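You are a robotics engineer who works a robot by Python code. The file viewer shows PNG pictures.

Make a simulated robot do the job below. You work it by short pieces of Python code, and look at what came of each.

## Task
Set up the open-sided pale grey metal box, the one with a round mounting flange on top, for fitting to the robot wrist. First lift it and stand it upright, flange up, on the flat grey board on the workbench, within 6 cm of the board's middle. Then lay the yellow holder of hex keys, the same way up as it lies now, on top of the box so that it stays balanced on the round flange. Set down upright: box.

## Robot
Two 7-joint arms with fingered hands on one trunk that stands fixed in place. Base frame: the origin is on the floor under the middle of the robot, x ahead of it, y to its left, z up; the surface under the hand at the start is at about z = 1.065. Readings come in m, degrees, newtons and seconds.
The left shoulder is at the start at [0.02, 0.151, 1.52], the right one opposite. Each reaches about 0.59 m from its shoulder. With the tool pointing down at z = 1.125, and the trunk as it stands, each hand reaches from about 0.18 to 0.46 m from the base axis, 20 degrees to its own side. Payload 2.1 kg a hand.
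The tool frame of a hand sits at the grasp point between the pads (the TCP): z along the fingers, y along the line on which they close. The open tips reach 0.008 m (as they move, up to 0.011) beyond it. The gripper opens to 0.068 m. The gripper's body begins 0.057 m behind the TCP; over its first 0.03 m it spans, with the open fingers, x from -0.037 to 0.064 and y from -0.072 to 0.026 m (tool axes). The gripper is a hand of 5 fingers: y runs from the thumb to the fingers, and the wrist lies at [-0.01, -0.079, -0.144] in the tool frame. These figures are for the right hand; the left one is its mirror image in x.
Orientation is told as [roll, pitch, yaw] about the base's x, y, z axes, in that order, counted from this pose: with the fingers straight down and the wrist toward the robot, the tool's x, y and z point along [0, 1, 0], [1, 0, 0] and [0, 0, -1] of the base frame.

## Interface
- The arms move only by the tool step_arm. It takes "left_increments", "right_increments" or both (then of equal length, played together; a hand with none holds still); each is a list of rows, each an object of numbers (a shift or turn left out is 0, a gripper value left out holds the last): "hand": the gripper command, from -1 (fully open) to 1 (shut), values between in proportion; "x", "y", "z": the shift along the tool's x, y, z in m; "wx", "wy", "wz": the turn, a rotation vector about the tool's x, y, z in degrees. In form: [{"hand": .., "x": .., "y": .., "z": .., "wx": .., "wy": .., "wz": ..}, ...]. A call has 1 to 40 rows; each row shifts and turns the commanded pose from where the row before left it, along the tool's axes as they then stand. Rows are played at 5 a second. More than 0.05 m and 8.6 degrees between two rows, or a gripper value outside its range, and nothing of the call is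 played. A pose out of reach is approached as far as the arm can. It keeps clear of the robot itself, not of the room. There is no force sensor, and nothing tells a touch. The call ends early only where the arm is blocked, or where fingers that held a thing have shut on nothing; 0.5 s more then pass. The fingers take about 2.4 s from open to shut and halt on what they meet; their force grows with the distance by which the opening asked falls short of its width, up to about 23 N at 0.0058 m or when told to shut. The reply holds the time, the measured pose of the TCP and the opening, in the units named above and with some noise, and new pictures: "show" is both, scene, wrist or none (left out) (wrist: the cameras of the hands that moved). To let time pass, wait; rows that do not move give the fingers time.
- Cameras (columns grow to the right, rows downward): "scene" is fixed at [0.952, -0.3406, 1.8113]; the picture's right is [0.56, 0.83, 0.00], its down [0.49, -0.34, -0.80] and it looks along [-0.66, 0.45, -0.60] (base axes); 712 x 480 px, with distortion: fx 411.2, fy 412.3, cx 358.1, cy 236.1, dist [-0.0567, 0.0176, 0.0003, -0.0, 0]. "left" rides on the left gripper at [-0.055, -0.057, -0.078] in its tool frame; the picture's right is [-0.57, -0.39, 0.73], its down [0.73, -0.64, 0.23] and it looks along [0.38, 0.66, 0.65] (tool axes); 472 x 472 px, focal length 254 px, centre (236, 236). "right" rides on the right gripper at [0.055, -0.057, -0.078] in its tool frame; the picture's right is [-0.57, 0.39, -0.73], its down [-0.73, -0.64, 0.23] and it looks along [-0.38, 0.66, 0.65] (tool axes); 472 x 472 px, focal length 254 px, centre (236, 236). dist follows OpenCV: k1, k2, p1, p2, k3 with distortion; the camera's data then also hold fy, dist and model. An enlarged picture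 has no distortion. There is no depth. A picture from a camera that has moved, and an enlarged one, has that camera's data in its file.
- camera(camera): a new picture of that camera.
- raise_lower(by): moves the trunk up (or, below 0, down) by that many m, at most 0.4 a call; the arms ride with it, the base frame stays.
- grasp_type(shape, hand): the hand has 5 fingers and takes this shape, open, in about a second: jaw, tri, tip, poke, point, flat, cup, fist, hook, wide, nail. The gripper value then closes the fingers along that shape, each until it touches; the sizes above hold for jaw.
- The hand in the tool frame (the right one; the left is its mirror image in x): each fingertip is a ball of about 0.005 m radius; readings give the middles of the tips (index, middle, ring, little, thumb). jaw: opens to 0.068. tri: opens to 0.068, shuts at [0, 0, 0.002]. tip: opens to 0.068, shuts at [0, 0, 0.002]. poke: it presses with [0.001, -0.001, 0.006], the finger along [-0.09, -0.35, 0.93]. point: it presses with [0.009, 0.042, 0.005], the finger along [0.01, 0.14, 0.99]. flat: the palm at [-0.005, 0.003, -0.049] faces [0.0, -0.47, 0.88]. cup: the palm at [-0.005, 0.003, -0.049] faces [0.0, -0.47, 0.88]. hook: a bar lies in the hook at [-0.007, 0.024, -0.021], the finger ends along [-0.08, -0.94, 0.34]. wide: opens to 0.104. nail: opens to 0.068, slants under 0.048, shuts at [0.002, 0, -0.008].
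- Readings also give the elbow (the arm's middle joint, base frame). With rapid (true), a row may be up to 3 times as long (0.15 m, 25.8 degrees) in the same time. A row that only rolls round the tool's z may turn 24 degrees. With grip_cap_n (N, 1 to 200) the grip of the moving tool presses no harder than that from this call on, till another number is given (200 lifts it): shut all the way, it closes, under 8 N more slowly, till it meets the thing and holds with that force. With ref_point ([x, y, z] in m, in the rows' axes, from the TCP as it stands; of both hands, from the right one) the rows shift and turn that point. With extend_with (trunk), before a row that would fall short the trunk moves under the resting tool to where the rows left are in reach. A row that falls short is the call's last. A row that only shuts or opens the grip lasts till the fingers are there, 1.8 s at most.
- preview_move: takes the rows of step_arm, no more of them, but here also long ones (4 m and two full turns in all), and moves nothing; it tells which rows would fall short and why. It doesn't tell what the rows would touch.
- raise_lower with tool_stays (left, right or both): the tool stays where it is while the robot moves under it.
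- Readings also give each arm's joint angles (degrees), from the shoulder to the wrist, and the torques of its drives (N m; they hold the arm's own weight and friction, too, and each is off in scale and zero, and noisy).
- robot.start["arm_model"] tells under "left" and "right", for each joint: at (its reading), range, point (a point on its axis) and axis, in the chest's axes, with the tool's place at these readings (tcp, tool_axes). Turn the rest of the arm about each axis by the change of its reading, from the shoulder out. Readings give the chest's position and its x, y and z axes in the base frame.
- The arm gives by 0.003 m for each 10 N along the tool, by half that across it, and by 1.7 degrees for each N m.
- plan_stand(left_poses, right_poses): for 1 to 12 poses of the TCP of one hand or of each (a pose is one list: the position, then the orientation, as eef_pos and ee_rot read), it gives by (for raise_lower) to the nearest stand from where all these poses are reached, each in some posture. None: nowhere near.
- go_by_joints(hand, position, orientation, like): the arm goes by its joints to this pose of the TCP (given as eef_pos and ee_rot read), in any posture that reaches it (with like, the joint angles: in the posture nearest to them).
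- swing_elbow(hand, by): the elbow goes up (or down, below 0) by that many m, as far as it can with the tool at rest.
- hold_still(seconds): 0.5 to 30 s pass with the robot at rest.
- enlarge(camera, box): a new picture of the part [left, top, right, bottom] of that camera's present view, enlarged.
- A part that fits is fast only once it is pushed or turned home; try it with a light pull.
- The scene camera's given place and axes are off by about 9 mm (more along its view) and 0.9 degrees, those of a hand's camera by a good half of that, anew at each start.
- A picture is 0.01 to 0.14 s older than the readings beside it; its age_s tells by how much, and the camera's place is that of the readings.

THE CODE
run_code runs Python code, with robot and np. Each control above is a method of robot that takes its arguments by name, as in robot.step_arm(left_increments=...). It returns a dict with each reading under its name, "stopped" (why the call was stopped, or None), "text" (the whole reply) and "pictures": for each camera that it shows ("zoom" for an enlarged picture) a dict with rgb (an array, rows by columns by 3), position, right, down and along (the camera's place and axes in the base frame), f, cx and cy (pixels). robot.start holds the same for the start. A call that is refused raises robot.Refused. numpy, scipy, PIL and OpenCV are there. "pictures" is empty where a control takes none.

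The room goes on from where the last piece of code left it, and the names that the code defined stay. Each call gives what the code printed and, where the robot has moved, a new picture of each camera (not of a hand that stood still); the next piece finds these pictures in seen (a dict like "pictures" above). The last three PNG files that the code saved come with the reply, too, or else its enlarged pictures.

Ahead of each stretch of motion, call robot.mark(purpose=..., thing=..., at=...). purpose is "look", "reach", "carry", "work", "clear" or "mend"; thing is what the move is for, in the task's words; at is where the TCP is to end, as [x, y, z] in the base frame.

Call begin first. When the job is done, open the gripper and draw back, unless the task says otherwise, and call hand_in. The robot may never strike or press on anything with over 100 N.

Request:
begin()

```text
The code runs in /workdir/runs/start0.
time: 0.0
left_eef_pos: [0.244, 0.3378, 1.471]
left_ee_rot: [0.0, 0.1, -0.1]
left_finger_gap: 0.0676
left_shape: jaw
left_fingertips: [[-0.004, 0.0379, 0.0025], [0.0064, 0.0394, 0.0028], [0.0181, 0.0394, 0.0007], [0.0283, 0.0364, -0.0123], [0.0004, -0.0384, 0.0005]]
left_joint angles: [-23.8, 73.1, 65.4, 119.0, 84.4, -96.8, 13.5]
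left_joint torques: [1.41, 4.32, 2.15, 0.14, -0.08, 0.19, 0.06]
left_elbow: [0.0144, 0.3678, 1.4776]
right_eef_pos: [0.3005, 0.0308, 1.5381]
right_ee_rot: [0.0, 0.0, -0.1]
right_finger_gap: 0.0676
right_shape: jaw
right_fingertips: [[0.0043, 0.0383, 0.0017], [-0.0073, 0.0394, 0.0031], [-0.018, 0.0388, 0.0005], [-0.0286, 0.0371, -0.0113], [-0.0007, -0.0389, 0.0004]]
right_joint angles: [135.3, 14.4, -96.2, 101.5, -83.1, 84.4, -93.5]
right_joint torques: [4.16, 0.66, 1.88, -1.58, -0.29, 0.02, 0.08]
right_elbow: [0.1779, -0.1824, 1.6737]
trunk travel left (down, up): [-0.759, 0.145]
chest position: [0.0043, 0.0044, 1.5211]
chest axes: [[1.0, -0.0002, -0.0044], [0.0002, 1.0, -0.0021], [0.0044, 0.0021, 1.0]]
at 0 s; pictures: scene, right, left
```

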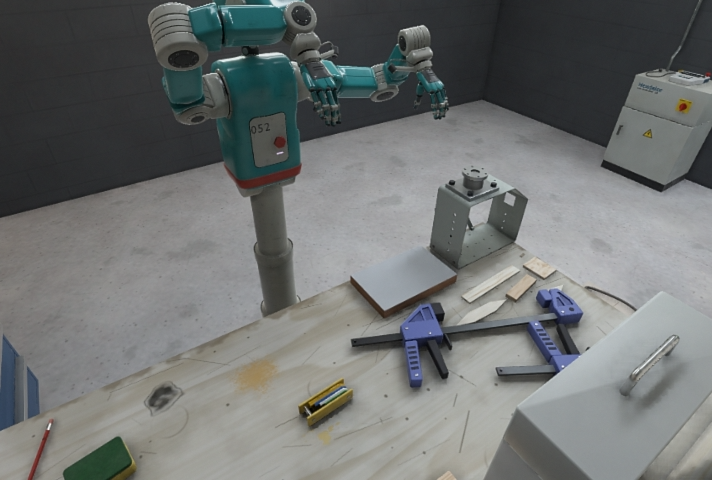

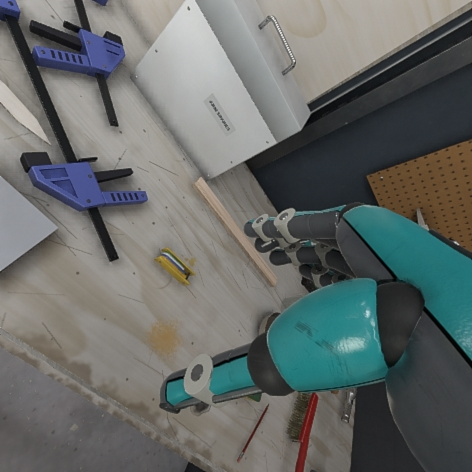

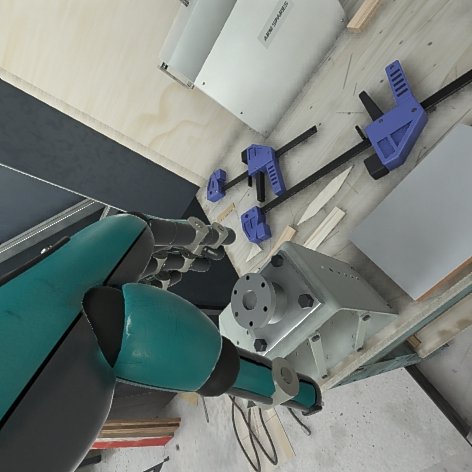

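```python
from PIL import Image
import cv2
print(robot.start.keys())
for k,v in robot.start['pictures'].items():
    print(k,{a:b for a,b in v.items() if a!='rgb'})
print(robot.start['arm_model'])
Z={}
def zoom(cam,box,name):
    r=robot.enlarge(camera=cam,box=box)
    p=r['pictures']['zoom']; Z[name]=p
    Image.fromarray(p['rgb']).save(name+'.png')
    print(name,p['rgb'].shape,{a:b for a,b in p.items() if a!='rgb'})
    return p
zoom('scene',[410,150,540,280],'s_box')
zoom('scene',[285,360,365,440],'s_hold')
zoom('left',[210,220,410,420],'l_box')
```

```text
dict_keys(['stopped', 'text', 'time', 'left_eef_pos', 'left_ee_rot', 'left_finger_gap', 'left_shape', 'left_fingertips', 'left_joint angles', 'left_joint torques', 'left_elbow', 'right_eef_pos', 'right_ee_rot', 'right_finger_gap', 'right_shape', 'right_fingertips', 'right_joint angles', 'right_joint torques', 'right_elbow', 'trunk travel left (down, up)', 'chest position', 'chest axes', 'pictures', 'arm_model'])
scene {'position': array([ 0.952 , -0.3406,  1.8113]), 'right': array([0.561 , 0.8278, 0.    ]), 'down': array([ 0.4946, -0.3352, -0.8018]), 'along': array([-0.6638,  0.4499, -0.5975]), 'f': 411.2, 'cx': 358.1, 'cy': 236.1, 'fy': 412.3, 'dist': array([-0.0567,  0.0176,  0.0003, -0.    ,  0.    ]), 'model': 'radial', 'age_s': 0.037}
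right {'position': array([0.2427, 0.0874, 1.6166]), 'right': array([ 0.3873, -0.566 ,  0.7278]), 'down': array([-0.6418, -0.7323, -0.228 ]), 'along': array([ 0.6619, -0.3788, -0.6469]), 'f': 254.2, 'cx': 236.0, 'cy': 236.0, 'age_s': 0.052}
left {'position': array([0.1865, 0.2815, 1.5512]), 'right': array([-0.3893, -0.5656, -0.727 ]), 'down': array([-0.6395,  0.734 , -0.2286]), 'along': array([ 0.6629,  0.3759, -0.6474]), 'f': 254.2, 'cx': 236.0, 'cy': 236.0, 'age_s': 0.049}
{'left': {'at': [-23.75, 73.14, 65.35, 118.95, 84.45, -96.84, 13.45], 'range': [[-66.0, 170.0], [-23.0, 147.0], [-147.0, 147.0], [2.0, 144.0], [-164.0, 164.0], [-115.0, 115.0], [-172.0, 172.0]], 'point': [[0.016, 0.0886, 0.0004], [0.016, 0.1477, 0.0005], [0.0084, 0.2105, -0.0167], [0.0092, 0.3635, -0.0411], [0.0604, 0.3729, 0.0046], [0.1558, 0.3408, 0.0978], [0.1891, 0.3409, 0.0541]], 'axis': [[0.0, -1.0, -0.0021], [0.9163, 0.0008, -0.4004], [0.1162, -0.9575, 0.2638], [0.6731, -0.1195, -0.7299], [-0.6953, 0.234, -0.6795], [-0.1856, -0.9719, -0.1447], [-0.6065, -0.0026, 0.7951]], 'slides': [False, False, False, False, False, False, False], 'tcp': [0.2358, 0.3314, -0.0456], 'tool_axes': [[0.0007, 1.0, 0.0037], [1.0, -0.0007, 0.0059], [0.0059, 0.0037, -1.0]]}, 'right': {'at': [135.29, 14.37, -96.16, 101.51, -83.06, 84.39, -93.48], 'range': [[-66.0, 170.0], [-23.0, 147.0], [-147.0, 147.0], [2.0, 144.0], [-164.0, 164.0], [-115.0, 115.0], [-172.0, 172.0]], 'point': [[0.016, -0.0948, 0.0001], [0.016, -0.154, -0.0001], [0.0606, -0.1703, 0.0451], [0.1708, -0.1841, 0.1532], [0.196, -0.1213, 0.1684], [0.2109, 0.0149, 0.1633], [0.2442, 0.015, 0.1196]], 'axis': [[0.0, -1.0, -0.0021], [0.7126, 0.0015, -0.7016], [0.6797, -0.2495, 0.6898], [-0.6898, 0.1025, 0.7167], [0.1089, 0.9934, -0.0372], [-0.7939, 0.0644, -0.6047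], [0.606, 0.0022, -0.7954]], 'slides': [False, False, False, False, False, False, False], 'tcp': [0.2909, 0.0252, 0.02], 'tool_axes': [[0.0017, 1.0, 0.004], [1.0, -0.0017, 0.0053], [0.0053, 0.004, -1.0]]}}
s_box (481, 712, 3) {'position': array([ 0.952 , -0.3406,  1.8113]), 'right': array([0.561 , 0.8278, 0.    ]), 'down': array([ 0.4946, -0.3352, -0.8018]), 'along': array([-0.6638,  0.4499, -0.5975]), 'f': 1507.1, 'cx': -77.1, 'cy': 318.9, 'age_s': 0.037}
s_hold (481, 712, 3) {'position': array([ 0.952 , -0.3406,  1.8113]), 'right': array([0.561 , 0.8278, 0.    ]), 'down': array([ 0.4946, -0.3352, -0.8018]), 'along': array([-0.6638,  0.4499, -0.5975]), 'f': 2410.1, 'cx': 552.7, 'cy': -728.0, 'age_s': 0.037}
l_box (472, 472, 3) {'position': array([0.1865, 0.2815, 1.5512]), 'right': array([-0.3893, -0.5656, -0.727 ]), 'down': array([-0.6395,  0.734 , -0.2286]), 'along': array([ 0.6629,  0.3759, -0.6474]), 'f': 599.8, 'cx': 61.4, 'cy': 37.8, 'age_s': 0.049}
at 0 s; pictures: s_box.png, s_hold.png, l_box.png
```

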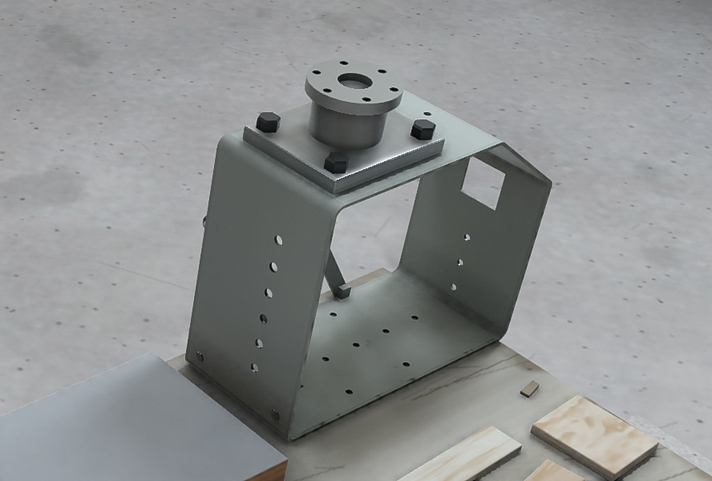

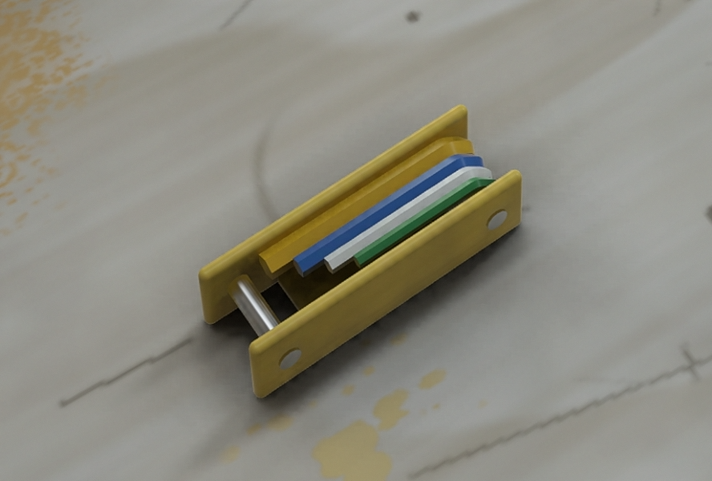

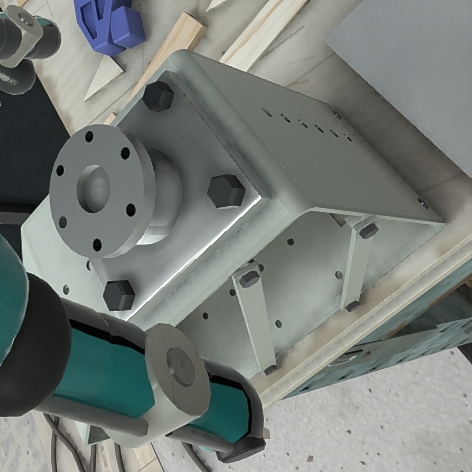

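```python
zoom('scene',[340,225,470,335],'s_board')
zoom('left',[330,110,472,310],'l_board')
zoom('right',[135,225,215,305],'r_hold')
```

```text
s_board (481, 712, 3) {'position': array([ 0.952 , -0.3406,  1.8113]), 'right': array([0.561 , 0.8278, 0.    ]), 'down': array([ 0.4946, -0.3352, -0.8018]), 'along': array([-0.6638,  0.4499, -0.5975]), 'f': 1790.8, 'cx': 150.1, 'cy': 48.5, 'age_s': 0.037}
l_board (472, 472, 3) {'position': array([0.1865, 0.2815, 1.5512]), 'right': array([-0.3893, -0.5656, -0.727 ]), 'down': array([-0.6395,  0.734 , -0.2286]), 'along': array([ 0.6629,  0.3759, -0.6474]), 'f': 599.8, 'cx': -85.0, 'cy': 297.4, 'age_s': 0.049}
r_hold (472, 472, 3) {'position': array([0.2427, 0.0874, 1.6166]), 'right': array([ 0.3873, -0.566 ,  0.7278]), 'down': array([-0.6418, -0.7323, -0.228 ]), 'along': array([ 0.6619, -0.3788, -0.6469]), 'f': 1499.5, 'cx': 595.9, 'cy': 64.9, 'age_s': 0.052}
at 0 s; pictures: s_board.png, l_board.png, r_hold.png
```

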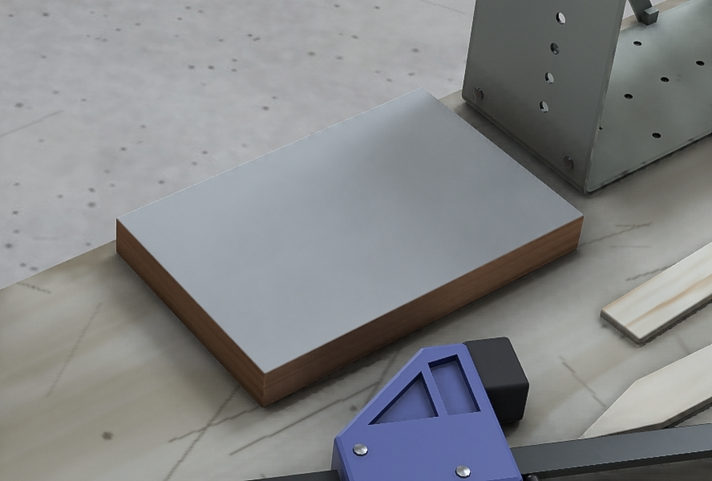

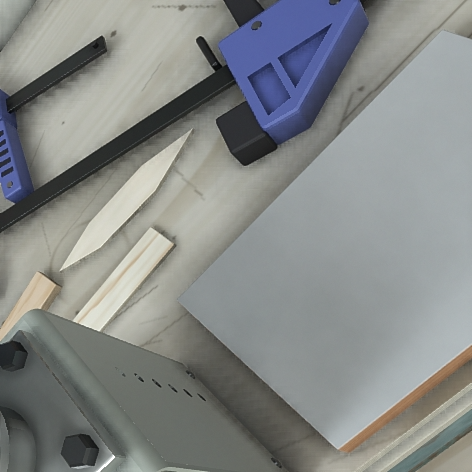

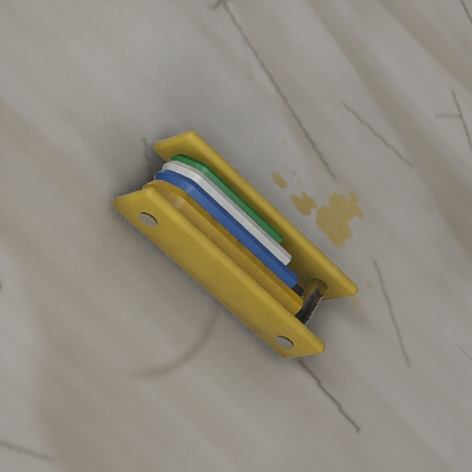

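```python
zoom('scene',[440,155,510,215],'s_fl')
zoom('left',[220,255,320,355],'l_fl')
zoom('right',[0,130,160,290],'r_board')
```

```text
s_fl (481, 712, 3) {'position': array([ 0.952 , -0.3406,  1.8113]), 'right': array([0.561 , 0.8278, 0.    ]), 'down': array([ 0.4946, -0.3352, -0.8018]), 'along': array([-0.6638,  0.4499, -0.5975]), 'f': 3268.9, 'cx': -579.8, 'cy': 649.0, 'age_s': 0.037}
l_fl (472, 472, 3) {'position': array([0.1865, 0.2815, 1.5512]), 'right': array([-0.3893, -0.5656, -0.727 ]), 'down': array([-0.6395,  0.734 , -0.2286]), 'along': array([ 0.6629,  0.3759, -0.6474]), 'f': 1199.6, 'cx': 75.5, 'cy': -89.7, 'age_s': 0.049}
r_board (472, 472, 3) {'position': array([0.2427, 0.0874, 1.6166]), 'right': array([ 0.3873, -0.566 ,  0.7278]), 'down': array([-0.6418, -0.7323, -0.228 ]), 'along': array([ 0.6619, -0.3788, -0.6469]), 'f': 749.8, 'cx': 696.2, 'cy': 312.7, 'age_s': 0.052}
at 0 s; pictures: s_fl.png, l_fl.png, r_board.png
```

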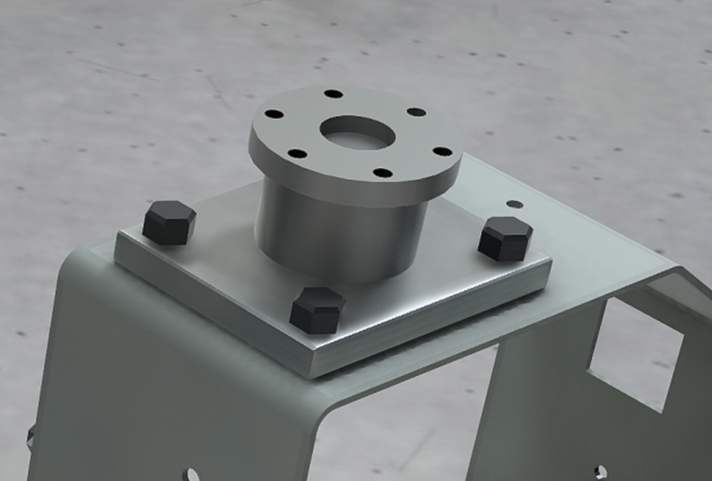

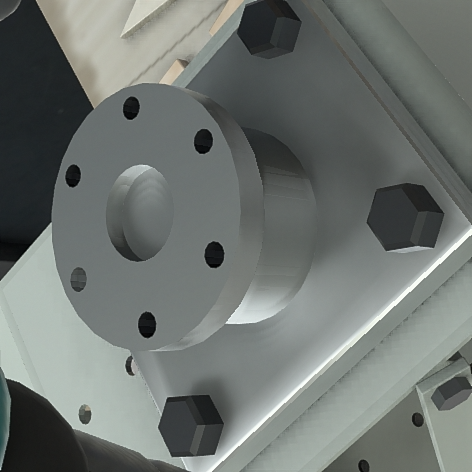

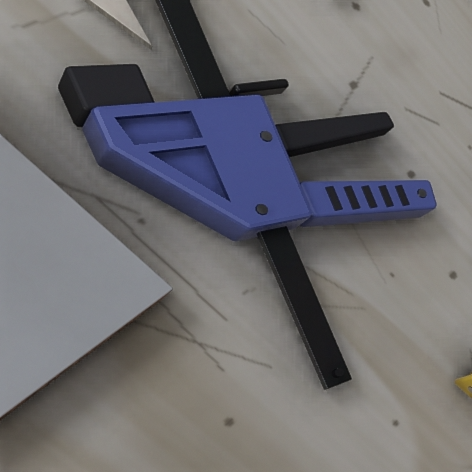

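```python
np.set_printoptions(precision=4,suppress=True)
def ray(p,uv):
    d=p['along']+p['right']*(uv[0]-p['cx'])/p['f']+p['down']*(uv[1]-p['cy'])/p['f']
    return np.array(p['position']),d/np.linalg.norm(d)
def tri(*obs):
    A=np.zeros((3,3));b=np.zeros(3);rs=[]
    for n,uv in obs:
        o,d=ray(Z[n] if isinstance(n,str) else n,uv);M=np.eye(3)-np.outer(d,d);A+=M;b+=M@o;rs.append((o,d))
    x=np.linalg.solve(A,b)
    return x,[round(float(np.linalg.norm(np.cross(x-o,d))),4) for o,d in rs]
def onz(n,uv,z):
    o,d=ray(Z[n] if isinstance(n,str) else n,uv);return o+d*(z-o[2])/d[2]
def proj(n,x):
    p=Z[n] if isinstance(n,str) else n
    v=np.array(x)-p['position'];w=v@p['along']
    return np.array([p['cx']+p['f']*(v@p['right'])/w,p['cy']+p['f']*(v@p['down'])/w])
F={
'fl_c':[('s_fl',(357.5,132.5)),('l_fl',(140,213))],
'bolt_near_right(-x,-y)':[('s_fl',(170,211)),('l_fl',(397,216))],
'bolt(+x,-y)':[('s_fl',(319,299)),('l_fl',(264,27))],
'board(+x,+y)':[('s_board',(584,215)),('l_board',(178,300))],
'board(-x,+y)':[('s_board',(424,88)),('l_board',(339,449))],
'board(+x,-y)':[('s_board',(264,374)),('l_board',(445,30)),('r_board',(172,290))],
'clampscrew1':[('s_board',(360,450)),('l_board',(334,1)),('r_board',(262,209))],
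'clampscrew2':[('s_board',(463,471)),('l_board',(257,25)),('r_board',(266,136))],
'h1':[('s_hold',(462,105)),('r_hold',(114,202))],
'h2':[('s_hold',(517,170)),('r_hold',(191,132))],
'h3':[('s_hold',(201,272)),('r_hold',(324,346))],
'h4':[('s_hold',(251,346)),('r_hold',(357,289))],
'box(+x,-y)bot':[('s_box',(291,440)),('l_board',(187,364))],
'box(-x,-y)bot':[('s_box',(186,361)),('l_box',(444,222))],
}
for k,o in F.items(): print(k,*tri(*o))
```

```text
fl_c [0.3369 0.4465 1.3144] [0.0034, 0.0034]
bolt_near_right(-x,-y) [0.3028 0.4016 1.2827] [0.0026, 0.0026]
bolt(+x,-y) [0.3694 0.4017 1.2821] [0.0029, 0.0029]
board(+x,+y) [0.4248 0.3427 1.0747] [0.0041, 0.0041]
board(-x,+y) [0.2736 0.343  1.0746] [0.0021, 0.0021]
board(+x,-y) [0.4274 0.1006 1.0814] [0.0084, 0.0027, 0.008]
clampscrew1 [0.503  0.1078 1.0879] [0.0101, 0.0039, 0.0089]
clampscrew2 [0.5427 0.1431 1.0882] [0.01, 0.0034, 0.0096]
h1 [ 0.5248 -0.0784  1.0768] [0.009, 0.009]
h2 [ 0.5639 -0.0804  1.09  ] [0.0096, 0.0096]
h3 [ 0.5396 -0.1856  1.0916] [0.0097, 0.0097]
h4 [ 0.5705 -0.1839  1.0915] [0.01, 0.01]
box(+x,-y)bot [0.3927 0.3802 1.0505] [0.002, 0.002]
box(-x,-y)bot [0.2766 0.3801 1.0516] [0.0036, 0.0036]
at 0 s; pictures: none, as the robot has not moved
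```

```python
from scipy.spatial.transform import Rotation as Rot
R0=np.array([[0,1,0],[1,0,0],[0,0,-1.]]).T
def Rtool(rpy): return Rot.from_euler('xyz',rpy,degrees=True).as_matrix()@R0
def rpy_of(R): return Rot.from_matrix(R@R0.T).as_euler('xyz',degrees=True)
S=robot.start
def tips(r,h): return np.array(r[h+'_eef_pos'])+np.array(r[h+'_fingertips'])@Rtool(r[h+'_ee_rot']).T
def mark_img(name,pts,out=None,col=(255,0,0),scale=1):
    p=Z[name] if isinstance(name,str) else name
    im=p['rgb'].copy()
    if scale!=1: im=cv2.resize(im,None,fx=scale,fy=scale,interpolation=cv2.INTER_CUBIC)
    for x in pts:
        u=(proj(p,x)+.5)*scale-.5;cv2.circle(im,(int(round(u[0])),int(round(u[1]))),3,col,1,cv2.LINE_AA)
    Image.fromarray(im).save((out or name)+'.png')
zoom('scene',[295,60,365,135],'s_rh'); mark_img('s_rh',tips(S,'right'))
zoom('scene',[400,60,470,130],'s_lh'); mark_img('s_lh',tips(S,'left'))
Z['l0']=S['pictures']['left'];Z['r0']=S['pictures']['right']
mark_img('l0',tips(S,'left'),scale=2)
```

```text
s_rh (481, 712, 3) {'position': array([ 0.952 , -0.3406,  1.8113]), 'right': array([0.561 , 0.8278, 0.    ]), 'down': array([ 0.4946, -0.3352, -0.8018]), 'along': array([-0.6638,  0.4499, -0.5975]), 'f': 2584.5, 'cx': 534.5, 'cy': 1116.9, 'age_s': 0.037}
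s_lh (481, 712, 3) {'position': array([ 0.952 , -0.3406,  1.8113]), 'right': array([0.561 , 0.8278, 0.    ]), 'down': array([ 0.4946, -0.3352, -0.8018]), 'along': array([-0.6638,  0.4499, -0.5975]), 'f': 2753.1, 'cx': -164.9, 'cy': 1192.6, 'age_s': 0.037}
at 0 s; pictures: s_rh.png, s_lh.png, l0.png
```

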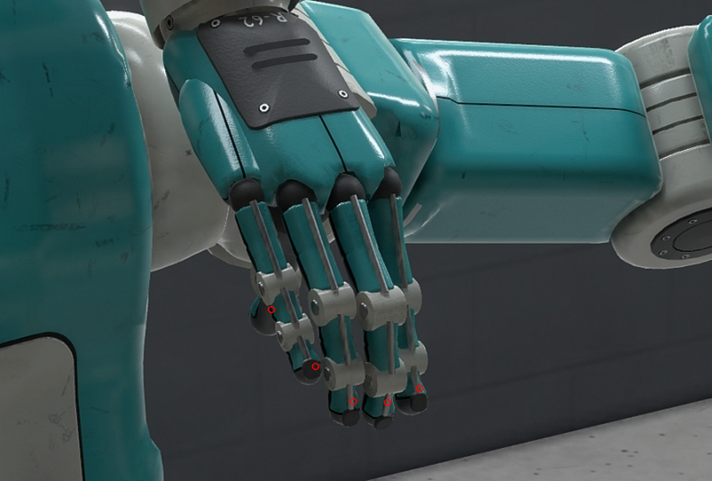

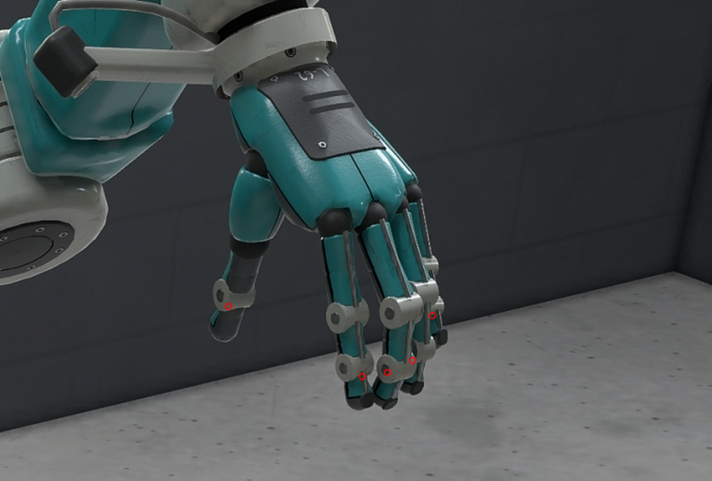

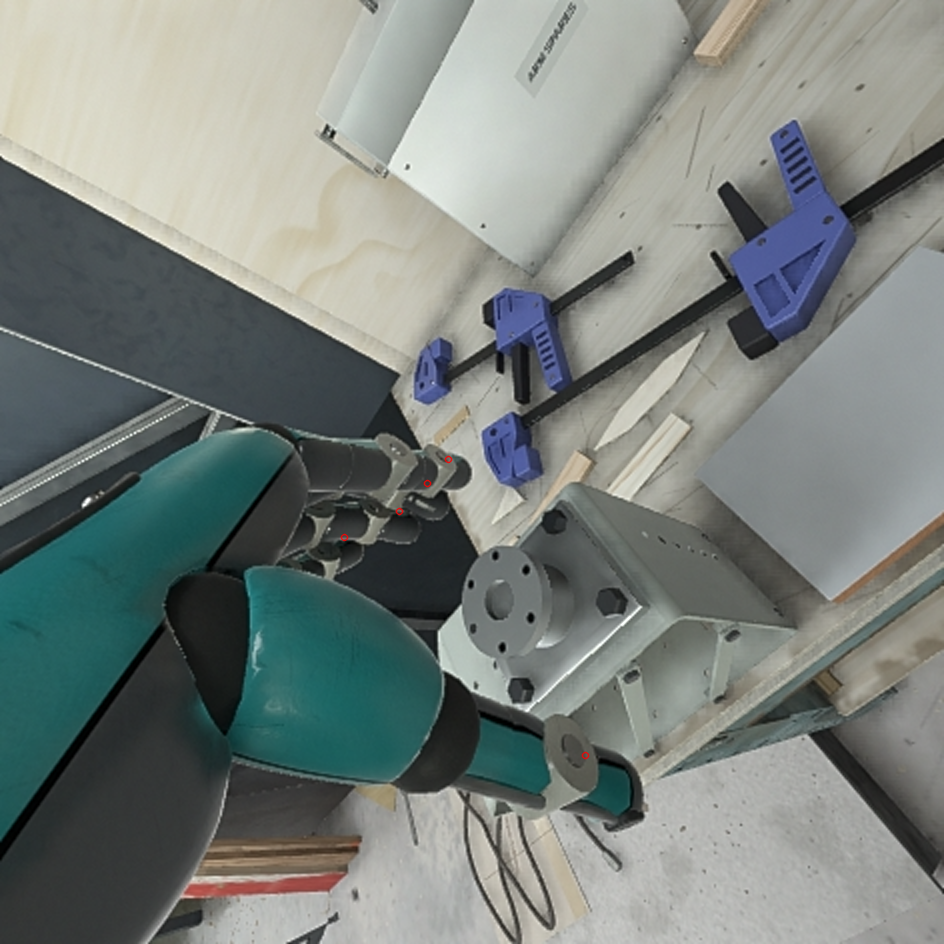

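```python
mark_img('r0',tips(S,'right'),scale=2)
def tiles(cam,boxes):
    return [robot.enlarge(camera=cam,box=list(map(int,b)))['pictures']['zoom'] for b in boxes]
def ortho(ps,x0,x1,y0,y1,z,res=0.001):
    # image: up = +x, left = +y
    xs=np.arange(x1,x0,-res);ys=np.arange(y1,y0,-res)
    X,Y=np.meshgrid(xs,ys,indexing='ij');P=np.stack([X,Y,np.full_like(X,z)],-1)
    out=np.zeros(X.shape+(3,),np.uint8)
    for p in ps:
        v=P-p['position'];w=v@p['along']
        u=p['cx']+p['f']*(v@p['right'])/w;vv=p['cy']+p['f']*(v@p['down'])/w
        H,W=p['rgb'].shape[:2]
        ok=(w>0)&(u>=0)&(u<=W-1)&(vv>=0)&(vv<=H-1)
        im=cv2.remap(p['rgb'],u.astype(np.float32),vv.astype(np.float32),cv2.INTER_LINEAR)
        out[ok]=im[ok]
    return out
Ts=tiles('scene',[(x,y,x+237,y+160) for x in (100,290,474) for y in (180,320)])
Tl=tiles('left',[(x,y,x+160,y+160) for x in (170,312) for y in (0,140,280)])
Tr=tiles('right',[(x,y,x+160,y+160) for x in (0,150) for y in (0,150,300)])
Os=ortho(Ts,0.2,0.85,-0.45,0.65,1.06);Ol=ortho(Tl,0.2,0.85,-0.45,0.65,1.06);Or=ortho(Tr,0.2,0.85,-0.45,0.65,1.06)
Image.fromarray(np.vstack([Os,Or])).save('o1.png');Image.fromarray(Ol).save('o2.png')
```

```text
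at 0 s; pictures: r0.png, o1.png, o2.png
```

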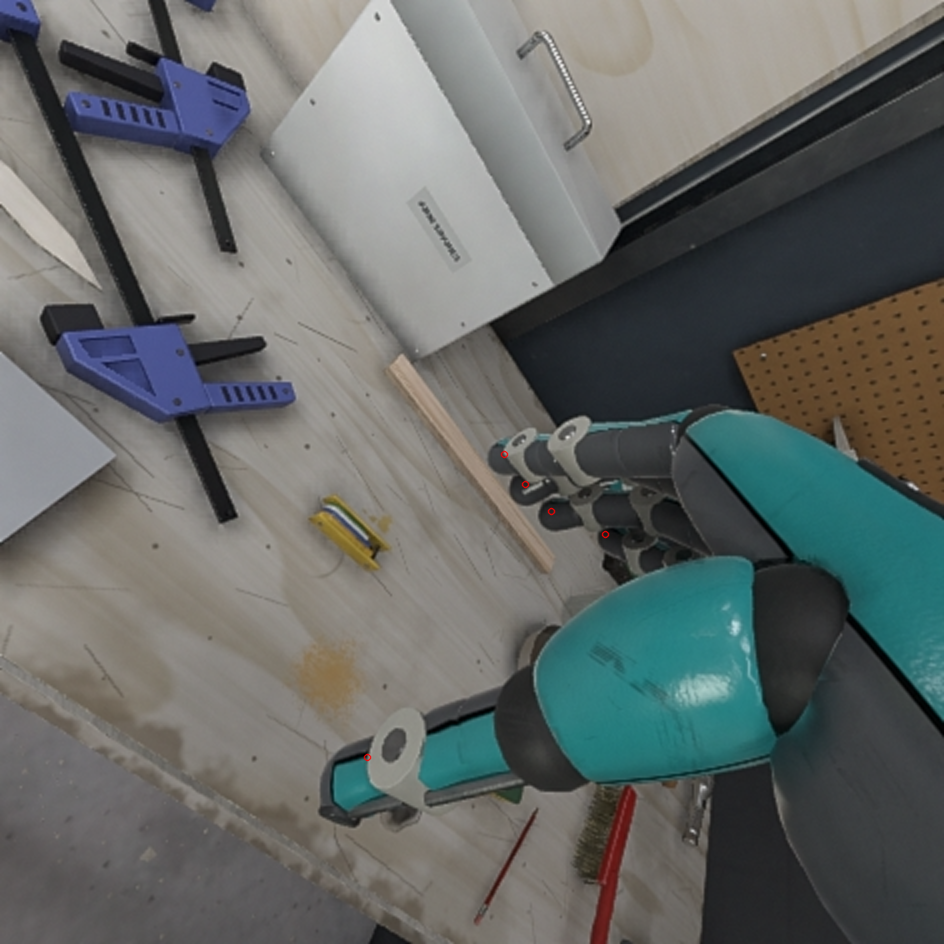

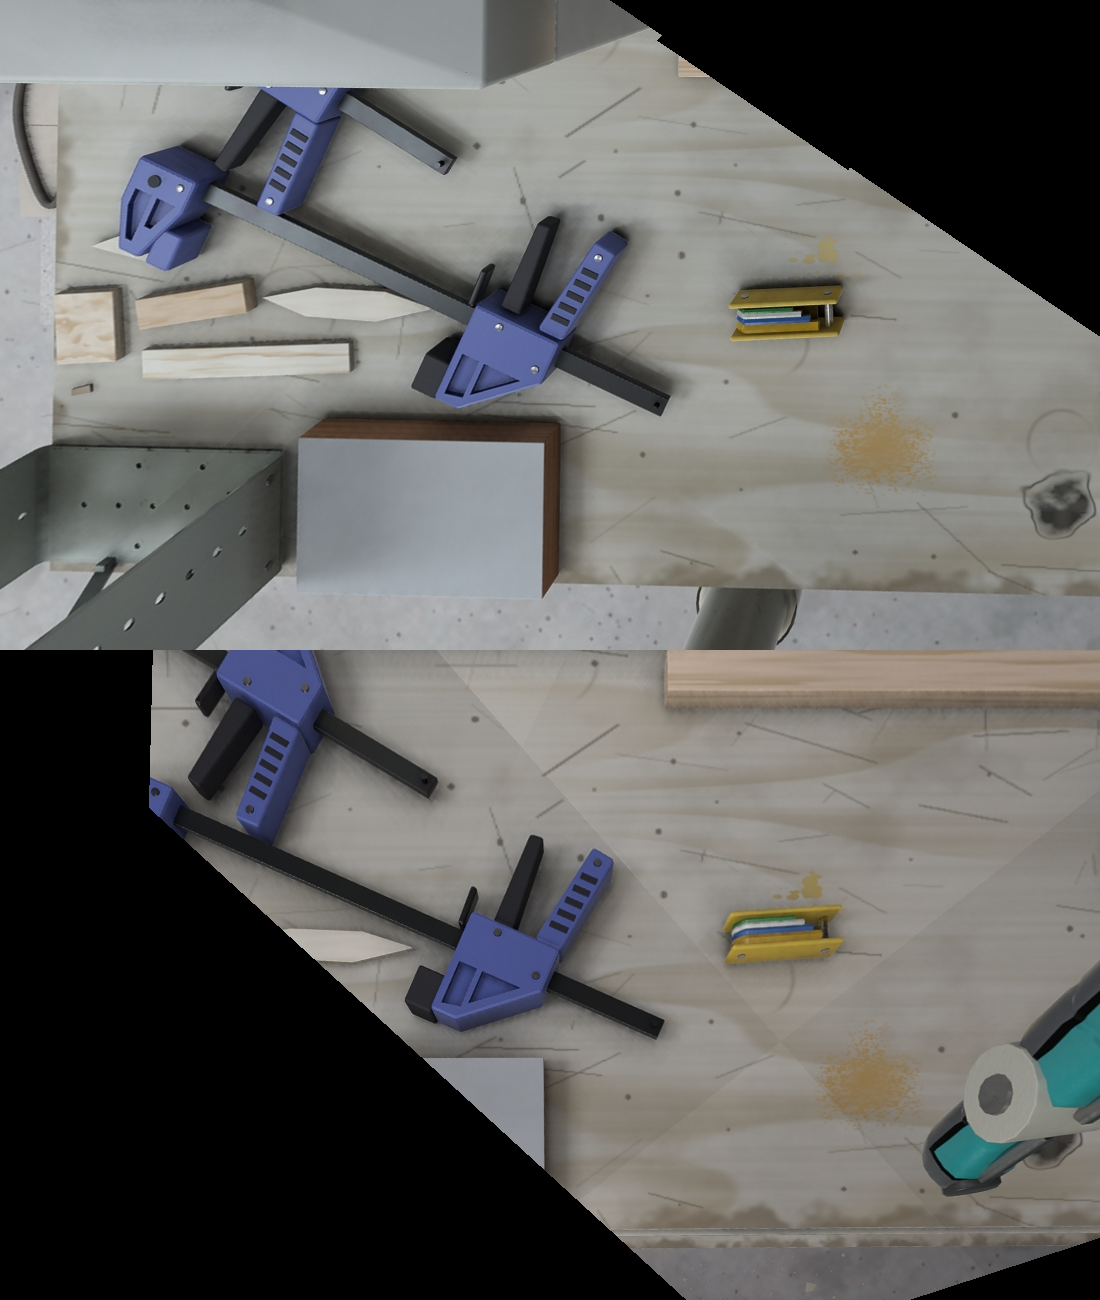

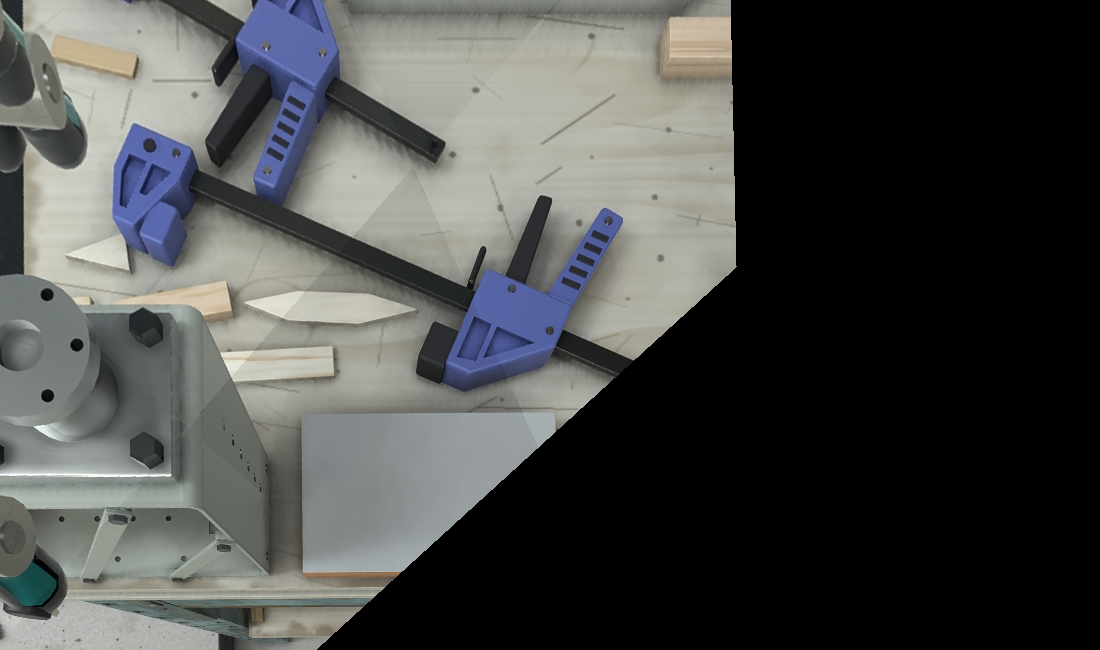

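```python
from scipy.optimize import least_squares
def refine(O,c,r=5):
    g=cv2.cvtColor(O,cv2.COLOR_RGB2GRAY).astype(np.float32)
    d=cv2.GaussianBlur(g,(0,0),5)-cv2.GaussianBlur(g,(0,0),1.8)
    x,y=c;w=d[y-r:y+r+1,x-r:x+r+1];j,i=np.unravel_index(w.argmax(),w.shape);x+=i-r;y+=j-r
    dx=.5*(d[y,x-1]-d[y,x+1])/(d[y,x-1]-2*d[y,x]+d[y,x+1]);dy=.5*(d[y-1,x]-d[y+1,x])/(d[y-1,x]-2*d[y,x]+d[y+1,x])
    return x+dx,y+dy,d[y,x]
spots=[((681,255),(665,241),(660,258)),((678,193),(659,181),(654,197)),((692,124),(671,115),(668,129)),((477,146),(452,132),(452,154)),((522,201),(502,189),(500,208)),((601,217),(581,208),(578,223)),
((642,454),(628,447),None),((955,415),(941,399),None),((855,552),(843,539),None),((727,381),(712,369),None),(None,(474,69),(475,90))]
Z['s0']=Z['s_box']
def camof(n): return {'s':'scene','l':'left','r':'right'}[n[0]]
OBS={}  # name -> list of (pic,uv,sigma_rad)
ONTAB=set();KNOWN={}
for i,sp in enumerate(spots):
    o=[]
    for c,O,n in zip(sp,(Os,Or,Ol),('s0','r0','l0')):
        if c is None: continue
        x,y,s=refine(O,c);print(i,n,round(x,1),round(y,1),round(s,1),end=' | ')
        o.append((n,proj(n,[0.85-y*.001,0.65-x*.001,1.06]),0.001))
    print();OBS['sp%d'%i]=o;ONTAB.add('sp%d'%i)
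for k,o in F.items(): OBS[k]=[(n,uv,(2.5 if k[0] in 'hb' else 1.2)/Z[n]['f']+0.0005) for n,uv in o]
del OBS['box(+x,-y)bot'],OBS['box(-x,-y)bot']
tr=tips(S,'right');tl=tips(S,'left')
for nm,X,pic,uvs in (('rt',tr,'s_rh',[(410,400),(377,414),(343,411),(306,371),(263,319)]),('lt',tl,'s_lh',[(358,395),(386,394),(411,381),(436,335),(224,327)])):
    for i,uv in enumerate(uvs):
        OBS[nm+str(i)]=[(pic,uv,0.002)];KNOWN[nm+str(i)]=(X[i],0.002)
CAL={c:np.zeros(6) for c in ('scene','left','right')}
def corr(p,cam,cal=None):
    c=(cal or CAL)[cam];B=np.array([p['right'],p['down'],p['along']]).T
    B2=B@Rot.from_rotvec(c[3:]).as_matrix()
    q=dict(p);q['position']=p['position']+B@c[:3];q['right'],q['down'],q['along']=B2.T;return q
def C(n): return corr(Z[n],camof(n))
def bundle(verbose=True,ztprior=(1.065,0.004)):
    global CAL,ZT,PTS
    names=list(OBS)
    x0=np.r_[np.concatenate([CAL[c] for c in ('scene','left','right')]),1.06,np.concatenate([KNOWN[k][0] if k in KNOWN else tri(*[(C(n),uv) for n,uv,s in OBS[k]])[0] for k in names])]
    pics=set(n for k in names for n,_,_ in OBS[k])
    def res(x,info=False):
        cal={c:x[6*i:6*i+6] for i,c in enumerate(('scene','left','right'))}
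        r=[cal['scene']/np.r_[.006,.006,.009,[np.radians(.6)]*3],cal['left']/np.r_[.003,.003,.004,[np.radians(.35)]*3],cal['right']/np.r_[.003,.003,.004,[np.radians(.35)]*3],[(x[18]-ztprior[0])/ztprior[1]]]
        P={n:corr(Z[n],camof(n),cal) for n in pics};inf={}
        for i,k in enumerate(names):
            X=x[19+3*i:22+3*i];e=[]
            for n,uv,s in OBS[k]: e.append((proj(P[n],X)-uv)/P[n]['f']/s)
            if k in ONTAB: e.append([(X[2]-x[18])/0.0003])
            if k in KNOWN: e.append((X-KNOWN[k][0])/KNOWN[k][1])
            r+=e;inf[k]=(X,np.abs(np.concatenate(e)).max())
        return inf if info else np.concatenate(r)
    s=least_squares(res,x0,loss='soft_l1',f_scale=2,x_scale=0.01)
    CAL={c:s.x[6*i:6*i+6] for i,c in enumerate(('scene','left','right'))};ZT=s.x[18]
    inf=res(s.x,True);PTS={k:v[0] for k,v in inf.items()}
    for c in CAL: print(c,CAL[c][:3],np.degrees(CAL[c][3:]))
    print('table',ZT,'cost',s.cost)
    if verbose:
        for k,v in inf.items(): print(k,v[0],round(v[1],1))
bundle()
```

```text
0 s0 681.4 254.9 32.5 | 0 r0 663.5 244.2 31.5 | 0 l0 660.2 257.7 35.9 | 
1 s0 677.2 192.7 30.5 | 1 r0 658.1 181.1 30.1 | 1 l0 654.4 196.8 33.2 | 
2 s0 693.1 124.2 26.8 | 2 r0 672.9 111.0 26.6 | 2 l0 668.1 129.3 29.4 | 
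3 s0 476.6 145.5 32.1 | 3 r0 450.8 136.1 29.5 | 3 l0 452.3 154.3 33.0 | 
4 s0 522.6 200.5 31.6 | 4 r0 499.7 191.6 30.7 | 4 l0 500.0 207.4 36.4 | 
5 s0 600.6 217.3 29.6 | 5 r0 579.9 207.3 22.3 | 5 l0 578.6 222.4 32.2 | 
6 s0 642.2 454.1 23.9 | 6 r0 627.6 446.6 21.6 | 
7 s0 954.6 414.8 26.9 | 7 r0 941.0 399.1 25.4 | 
8 s0 854.7 551.8 21.2 | 8 r0 843.4 538.5 20.9 | 
9 s0 725.7 381.5 23.2 | 9 r0 710.8 371.3 21.9 | 
10 r0 474.6 68.9 32.0 | 10 l0 475.3 89.7 38.0 | 
scene [ 0.0074 -0.0026  0.0022] [ 0.1227 -0.0821 -1.0637]
left [-0.0018 -0.0011 -0.0012] [ 0.6676 -0.0487 -0.0106]
right [-0.0013  0.0008  0.0023] [-0.5937 -0.005  -0.1908]
table 1.062655413796594 cost 8.203609525062657
sp0 [ 0.5973 -0.0182  1.0627] 0.2
sp1 [ 0.6592 -0.013   1.0626] 0.1
sp2 [ 0.7278 -0.0279  1.0626] 0.2
sp3 [0.7031 0.1906 1.0627] 0.3
sp4 [0.6489 0.143  1.0627] 0.3
sp5 [0.6334 0.0639 1.0627] 0.3
sp6 [0.3979 0.0181 1.0626] 0.2
sp7 [ 0.4439 -0.2934  1.0626] 0.2
sp8 [ 0.306  -0.1958  1.0627] 0.0
sp9 [ 0.472  -0.0645  1.0627] 0.1
sp10 [0.7688 0.1668 1.0627] 0.2
fl_c [0.3379 0.4422 1.325 ] 0.3
bolt_near_right(-x,-y) [0.3045 0.3983 1.2934] 0.1
bolt(+x,-y) [0.3703 0.3986 1.2927] 0.3
board(+x,+y) [0.4272 0.341  1.089 ] 0.2
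board(-x,+y) [0.2777 0.3409 1.0882] 0.6
board(+x,-y) [0.4268 0.1004 1.0891] 0.5
clampscrew1 [0.5018 0.1075 1.0956] 0.4
clampscrew2 [0.5411 0.1423 1.0963] 0.5
h1 [ 0.5228 -0.0744  1.078 ] 0.3
h2 [ 0.5618 -0.0763  1.091 ] 0.0
h3 [ 0.5377 -0.1812  1.0912] 0.2
h4 [ 0.5685 -0.1794  1.0911] 0.2
rt0 [0.3389 0.035  1.5362] 0.1
rt1 [0.34   0.0234 1.5347] 0.1
rt2 [0.3393 0.0127 1.5375] 0.1
rt3 [0.3374 0.0024 1.55  ] 0.3
rt4 [0.2616 0.0298 1.5373] 0.2
lt0 [0.2815 0.3335 1.4689] 0.2
lt1 [0.2835 0.3442 1.4682] 0.0
lt2 [0.2833 0.3558 1.4704] 0.1
lt3 [0.2808 0.3666 1.4837] 0.3
lt4 [0.2052 0.3376 1.4701] 0.4
at 0 s; pictures: none, as the robot has not moved
```

```python
del OBS['h1']
ZF=1.325
for n,uvs in (('s_fl',[(333,93),(416,112),(442,151),(382,173),(297,153),(274,114)]),('l_fl',[(131,107),(203,141),(214,254),(147,324),(78,279),(73,176)])):
    P=np.array([onz(C(n),u,ZF) for u in uvs]);print(n,P.mean(0),np.linalg.norm(P-P.mean(0),axis=1))
FC=np.array([0.338,0.442,ZF])
def circ(c,r,z,n=48): return [np.array([c[0]+r*np.cos(a),c[1]+r*np.sin(a),z]) for a in np.linspace(0,2*np.pi,n+1)]
def draw(p,lines,out,scale=1,col=(255,0,0)):
    im=p['rgb'].copy()
    if scale!=1: im=cv2.resize(im,None,fx=scale,fy=scale,interpolation=cv2.INTER_CUBIC)
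    for L in lines:
        u=np.array([(proj(p,x)+.5)*scale-.5 for x in L]);cv2.polylines(im,[np.round(u*16).astype(np.int32)],False,col,1,cv2.LINE_AA,4)
    Image.fromarray(im).save(out+'.png')
L=[circ(FC,0.0315,ZF),circ(FC,0.0315,ZF-0.008),circ(FC,0.025,ZF-0.040)]
draw(C('s_fl'),L,'a');draw(C('l_fl'),L,'b')
print('box bottom',[onz(C('s_box'),u,ZT) for u in [(186,361),(291,441),(501,340)]])
print('board',[onz(C('s_board'),u,1.089) for u in [(117,218),(424,88),(584,215),(264,374)]])
print('holder s',[onz(C('s_hold'),u,1.091) for u in [(464,105),(519,170),(200,272),(250,346)]])
print('holder r',[onz(C('r_hold'),u,1.091) for u in [(153,187),(191,132),(324,346),(357,289)]])
print('holder bottom s',[onz(C('s_hold'),u,ZT) for u in [(257,399),(521,222),(207,325)]],[onz(C('r_hold'),u,ZT) for u in [(112,204),(287,359)]])
```

```text
s_fl [0.3379 0.4418 1.325 ] [0.0274 0.0268 0.0271 0.0273 0.0268 0.027 ]
l_fl [0.3385 0.4426 1.325 ] [0.0275 0.0273 0.0273 0.0273 0.0275 0.0272]
box bottom [array([0.2774, 0.3808, 1.0627]), array([0.3944, 0.3826, 1.0627]), array([0.3961, 0.6204, 1.0627])]
board [array([0.2775, 0.1019, 1.089 ]), array([0.2788, 0.3416, 1.089 ]), array([0.4272, 0.3416, 1.089 ]), array([0.4272, 0.1013, 1.089 ])]
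holder s [array([ 0.5309, -0.078 ,  1.091 ]), array([ 0.5621, -0.0757,  1.091 ]), array([ 0.5372, -0.1816,  1.091 ]), array([ 0.5681, -0.1797,  1.091 ])]
holder r [array([ 0.5322, -0.0789,  1.091 ]), array([ 0.5617, -0.0764,  1.091 ]), array([ 0.5378, -0.1811,  1.091 ]), array([ 0.5686, -0.1792,  1.091 ])]
holder bottom s [array([ 0.5699, -0.1801,  1.0627]), array([ 0.5637, -0.0757,  1.0627]), array([ 0.5389, -0.1822,  1.0627])] [array([ 0.5294, -0.0792,  1.0627]), array([ 0.5365, -0.184 ,  1.0627])]
at 0 s; pictures: a.png, b.png
```

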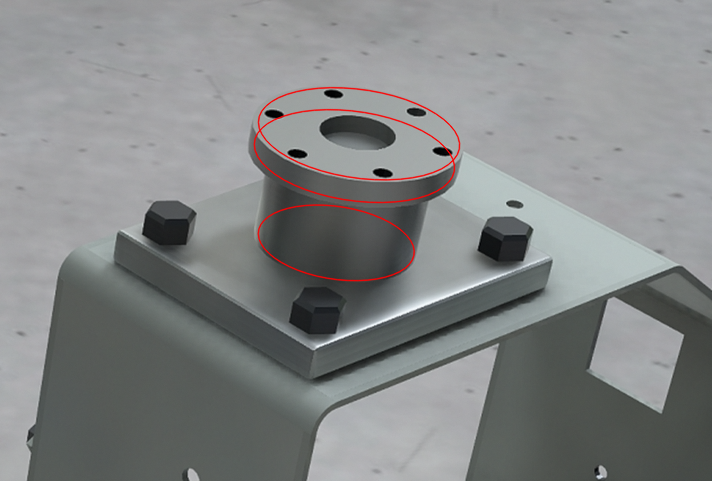

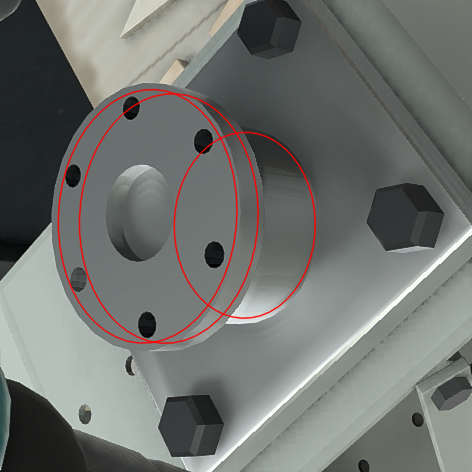

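```python
zoom('left',[130,190,250,310],'l_fing')
zoom('left',[210,320,340,450],'l_th')
zoom('scene',[410,80,455,125],'s_lh2')
```

```text
l_fing (472, 472, 3) {'position': array([0.1865, 0.2815, 1.5512]), 'right': array([-0.3893, -0.5656, -0.727 ]), 'down': array([-0.6395,  0.734 , -0.2286]), 'along': array([ 0.6629,  0.3759, -0.6474]), 'f': 999.7, 'cx': 416.9, 'cy': 180.9, 'age_s': 0.049}
l_th (472, 472, 3) {'position': array([0.1865, 0.2815, 1.5512]), 'right': array([-0.3893, -0.5656, -0.727 ]), 'down': array([-0.6395,  0.734 , -0.2286]), 'along': array([ 0.6629,  0.3759, -0.6474]), 'f': 922.8, 'cx': 94.4, 'cy': -305.0, 'age_s': 0.049}
s_lh2 (481, 712, 3) {'position': array([ 0.952 , -0.3406,  1.8113]), 'right': array([0.561 , 0.8278, 0.    ]), 'down': array([ 0.4946, -0.3352, -0.8018]), 'along': array([-0.6638,  0.4499, -0.5975]), 'f': 4298.0, 'cx': -428.5, 'cy': 1645.4, 'age_s': 0.037}
at 0 s; pictures: l_fing.png, l_th.png, s_lh2.png
```

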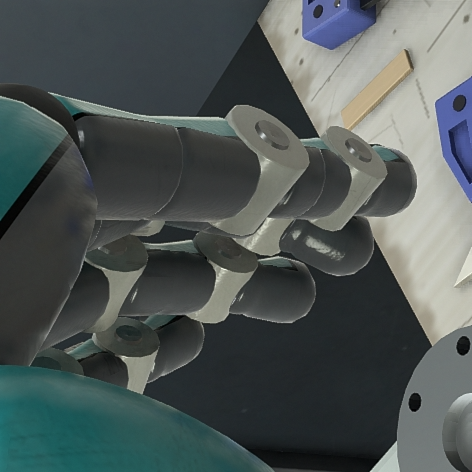

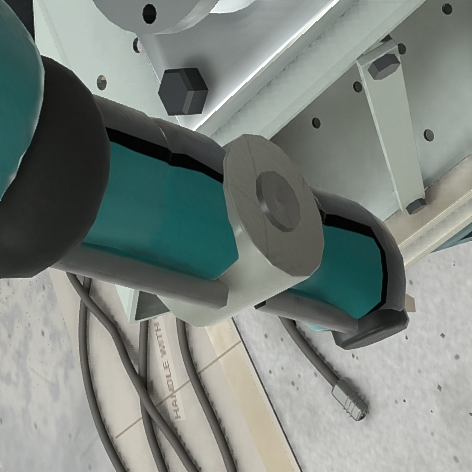

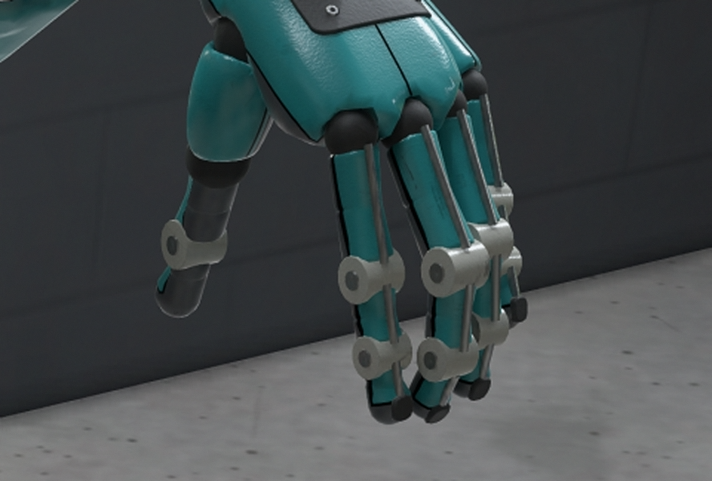

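```python
pl=np.array(S['left_eef_pos']);Rl=Rtool(S['left_ee_rot'])
for k,o in {'iPIP':[('s_lh2',(352,281)),('l_fing',(271,134))],'iDIP':[('s_lh2',(364,358)),('l_fing',(358,150))],'itip':[('s_lh2',(388,402)),('l_fing',(382,181))],'iMCP':[('s_lh2',(352,133)),('l_fing',(20,140))],'tIP':[('s_lh2',(172,245)),('l_th',(281,199))],'tMCP':[('s_lh2',(218,158)),('l_th',(5,168))],'ttip':[('s_lh2',(179,294)),('l_th',(340,260))]}.items():
    x,e=tri(*[(C(n),u) for n,u in o]);print(k,(x-pl)@Rl,e)
AM=S['arm_model']
def fk(h,q,chest=None):
    m=AM[h];R=np.eye(3);t=np.zeros(3);pts=[]
    for i in range(7):
        p=np.array(m['point'][i]);a=np.array(m['axis'][i]);a=a/np.linalg.norm(a)
        pts.append(R@p+t)
        Ri=Rot.from_rotvec(a*np.radians(q[i]-m['at'][i])).as_matrix()
        t=R@(p-Ri@p)+t;R=R@Ri
    cp,cA=chest or (np.array(S['chest position']),np.array(S['chest axes']).T)
    return cp+cA@(R@np.array(m['tcp'])+t),cA@R@np.array(m['tool_axes']).T,[cp+cA@p for p in pts]
print(fk('left',S['left_joint angles']))
for yaw in (90,60,45,0,-90):
    print(yaw,robot.plan_stand(left_poses=[[0.338,0.442,1.305,0,0,yaw],[0.338,0.442,1.38,0,0,yaw],[0.352,0.163,1.38,0,0,yaw],[0.352,0.163,1.33,0,0,yaw]])['text'])
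for pitch in (0,-10,-20,-30):
    print(pitch,robot.plan_stand(right_poses=[[0.55,-0.129,1.078,0,pitch,3]])['text'])
for yaw in (0,30,45,60,90):
    print(yaw,robot.plan_stand(right_poses=[[0.352,0.165,1.368,0,0,yaw],[0.352,0.165,1.42,0,0,yaw]])['text'])
```

```text
iPIP [-0.0103  0.0276 -0.0234] [0.0004, 0.0004]
iDIP [-0.009   0.0329 -0.0076] [0.0002, 0.0002]
itip [-0.0036  0.0367  0.0022] [0.0002, 0.0002]
iMCP [-0.0069  0.0182 -0.052 ] [0.0, 0.0]
tIP [-0.0057 -0.0377 -0.0113] [0.0001, 0.0001]
tMCP [-0.0007 -0.03   -0.0331] [0.0007, 0.0007]
ttip [ 0.0012 -0.0413  0.0024] [0.0, 0.0]
(array([0.24  , 0.3357, 1.4737]), array([[-0.0001,  1.    ,  0.0024],
       [ 1.    ,  0.0002,  0.0016],
       [ 0.0016,  0.0025, -1.    ]]), [array([0.0203, 0.093 , 1.5212]), array([0.0203, 0.1521, 1.5212]), array([0.0126, 0.2149, 1.5039]), array([0.0133, 0.3678, 1.4791]), array([0.0647, 0.3773, 1.5245]), array([0.1605, 0.3453, 1.6174]), array([0.1936, 0.3454, 1.5736])])
90 by: 0.0
60 by: 0.0
45 by: 0.0
0 by: 0.0
-90 by: None
0 by: None
-10 by: None
-20 by: -0.4
-30 by: -0.4
0 by: None
30 by: 0.0
45 by: 0.0
60 by: 0.0
90 by: None
at 0 s; pictures: scene
```

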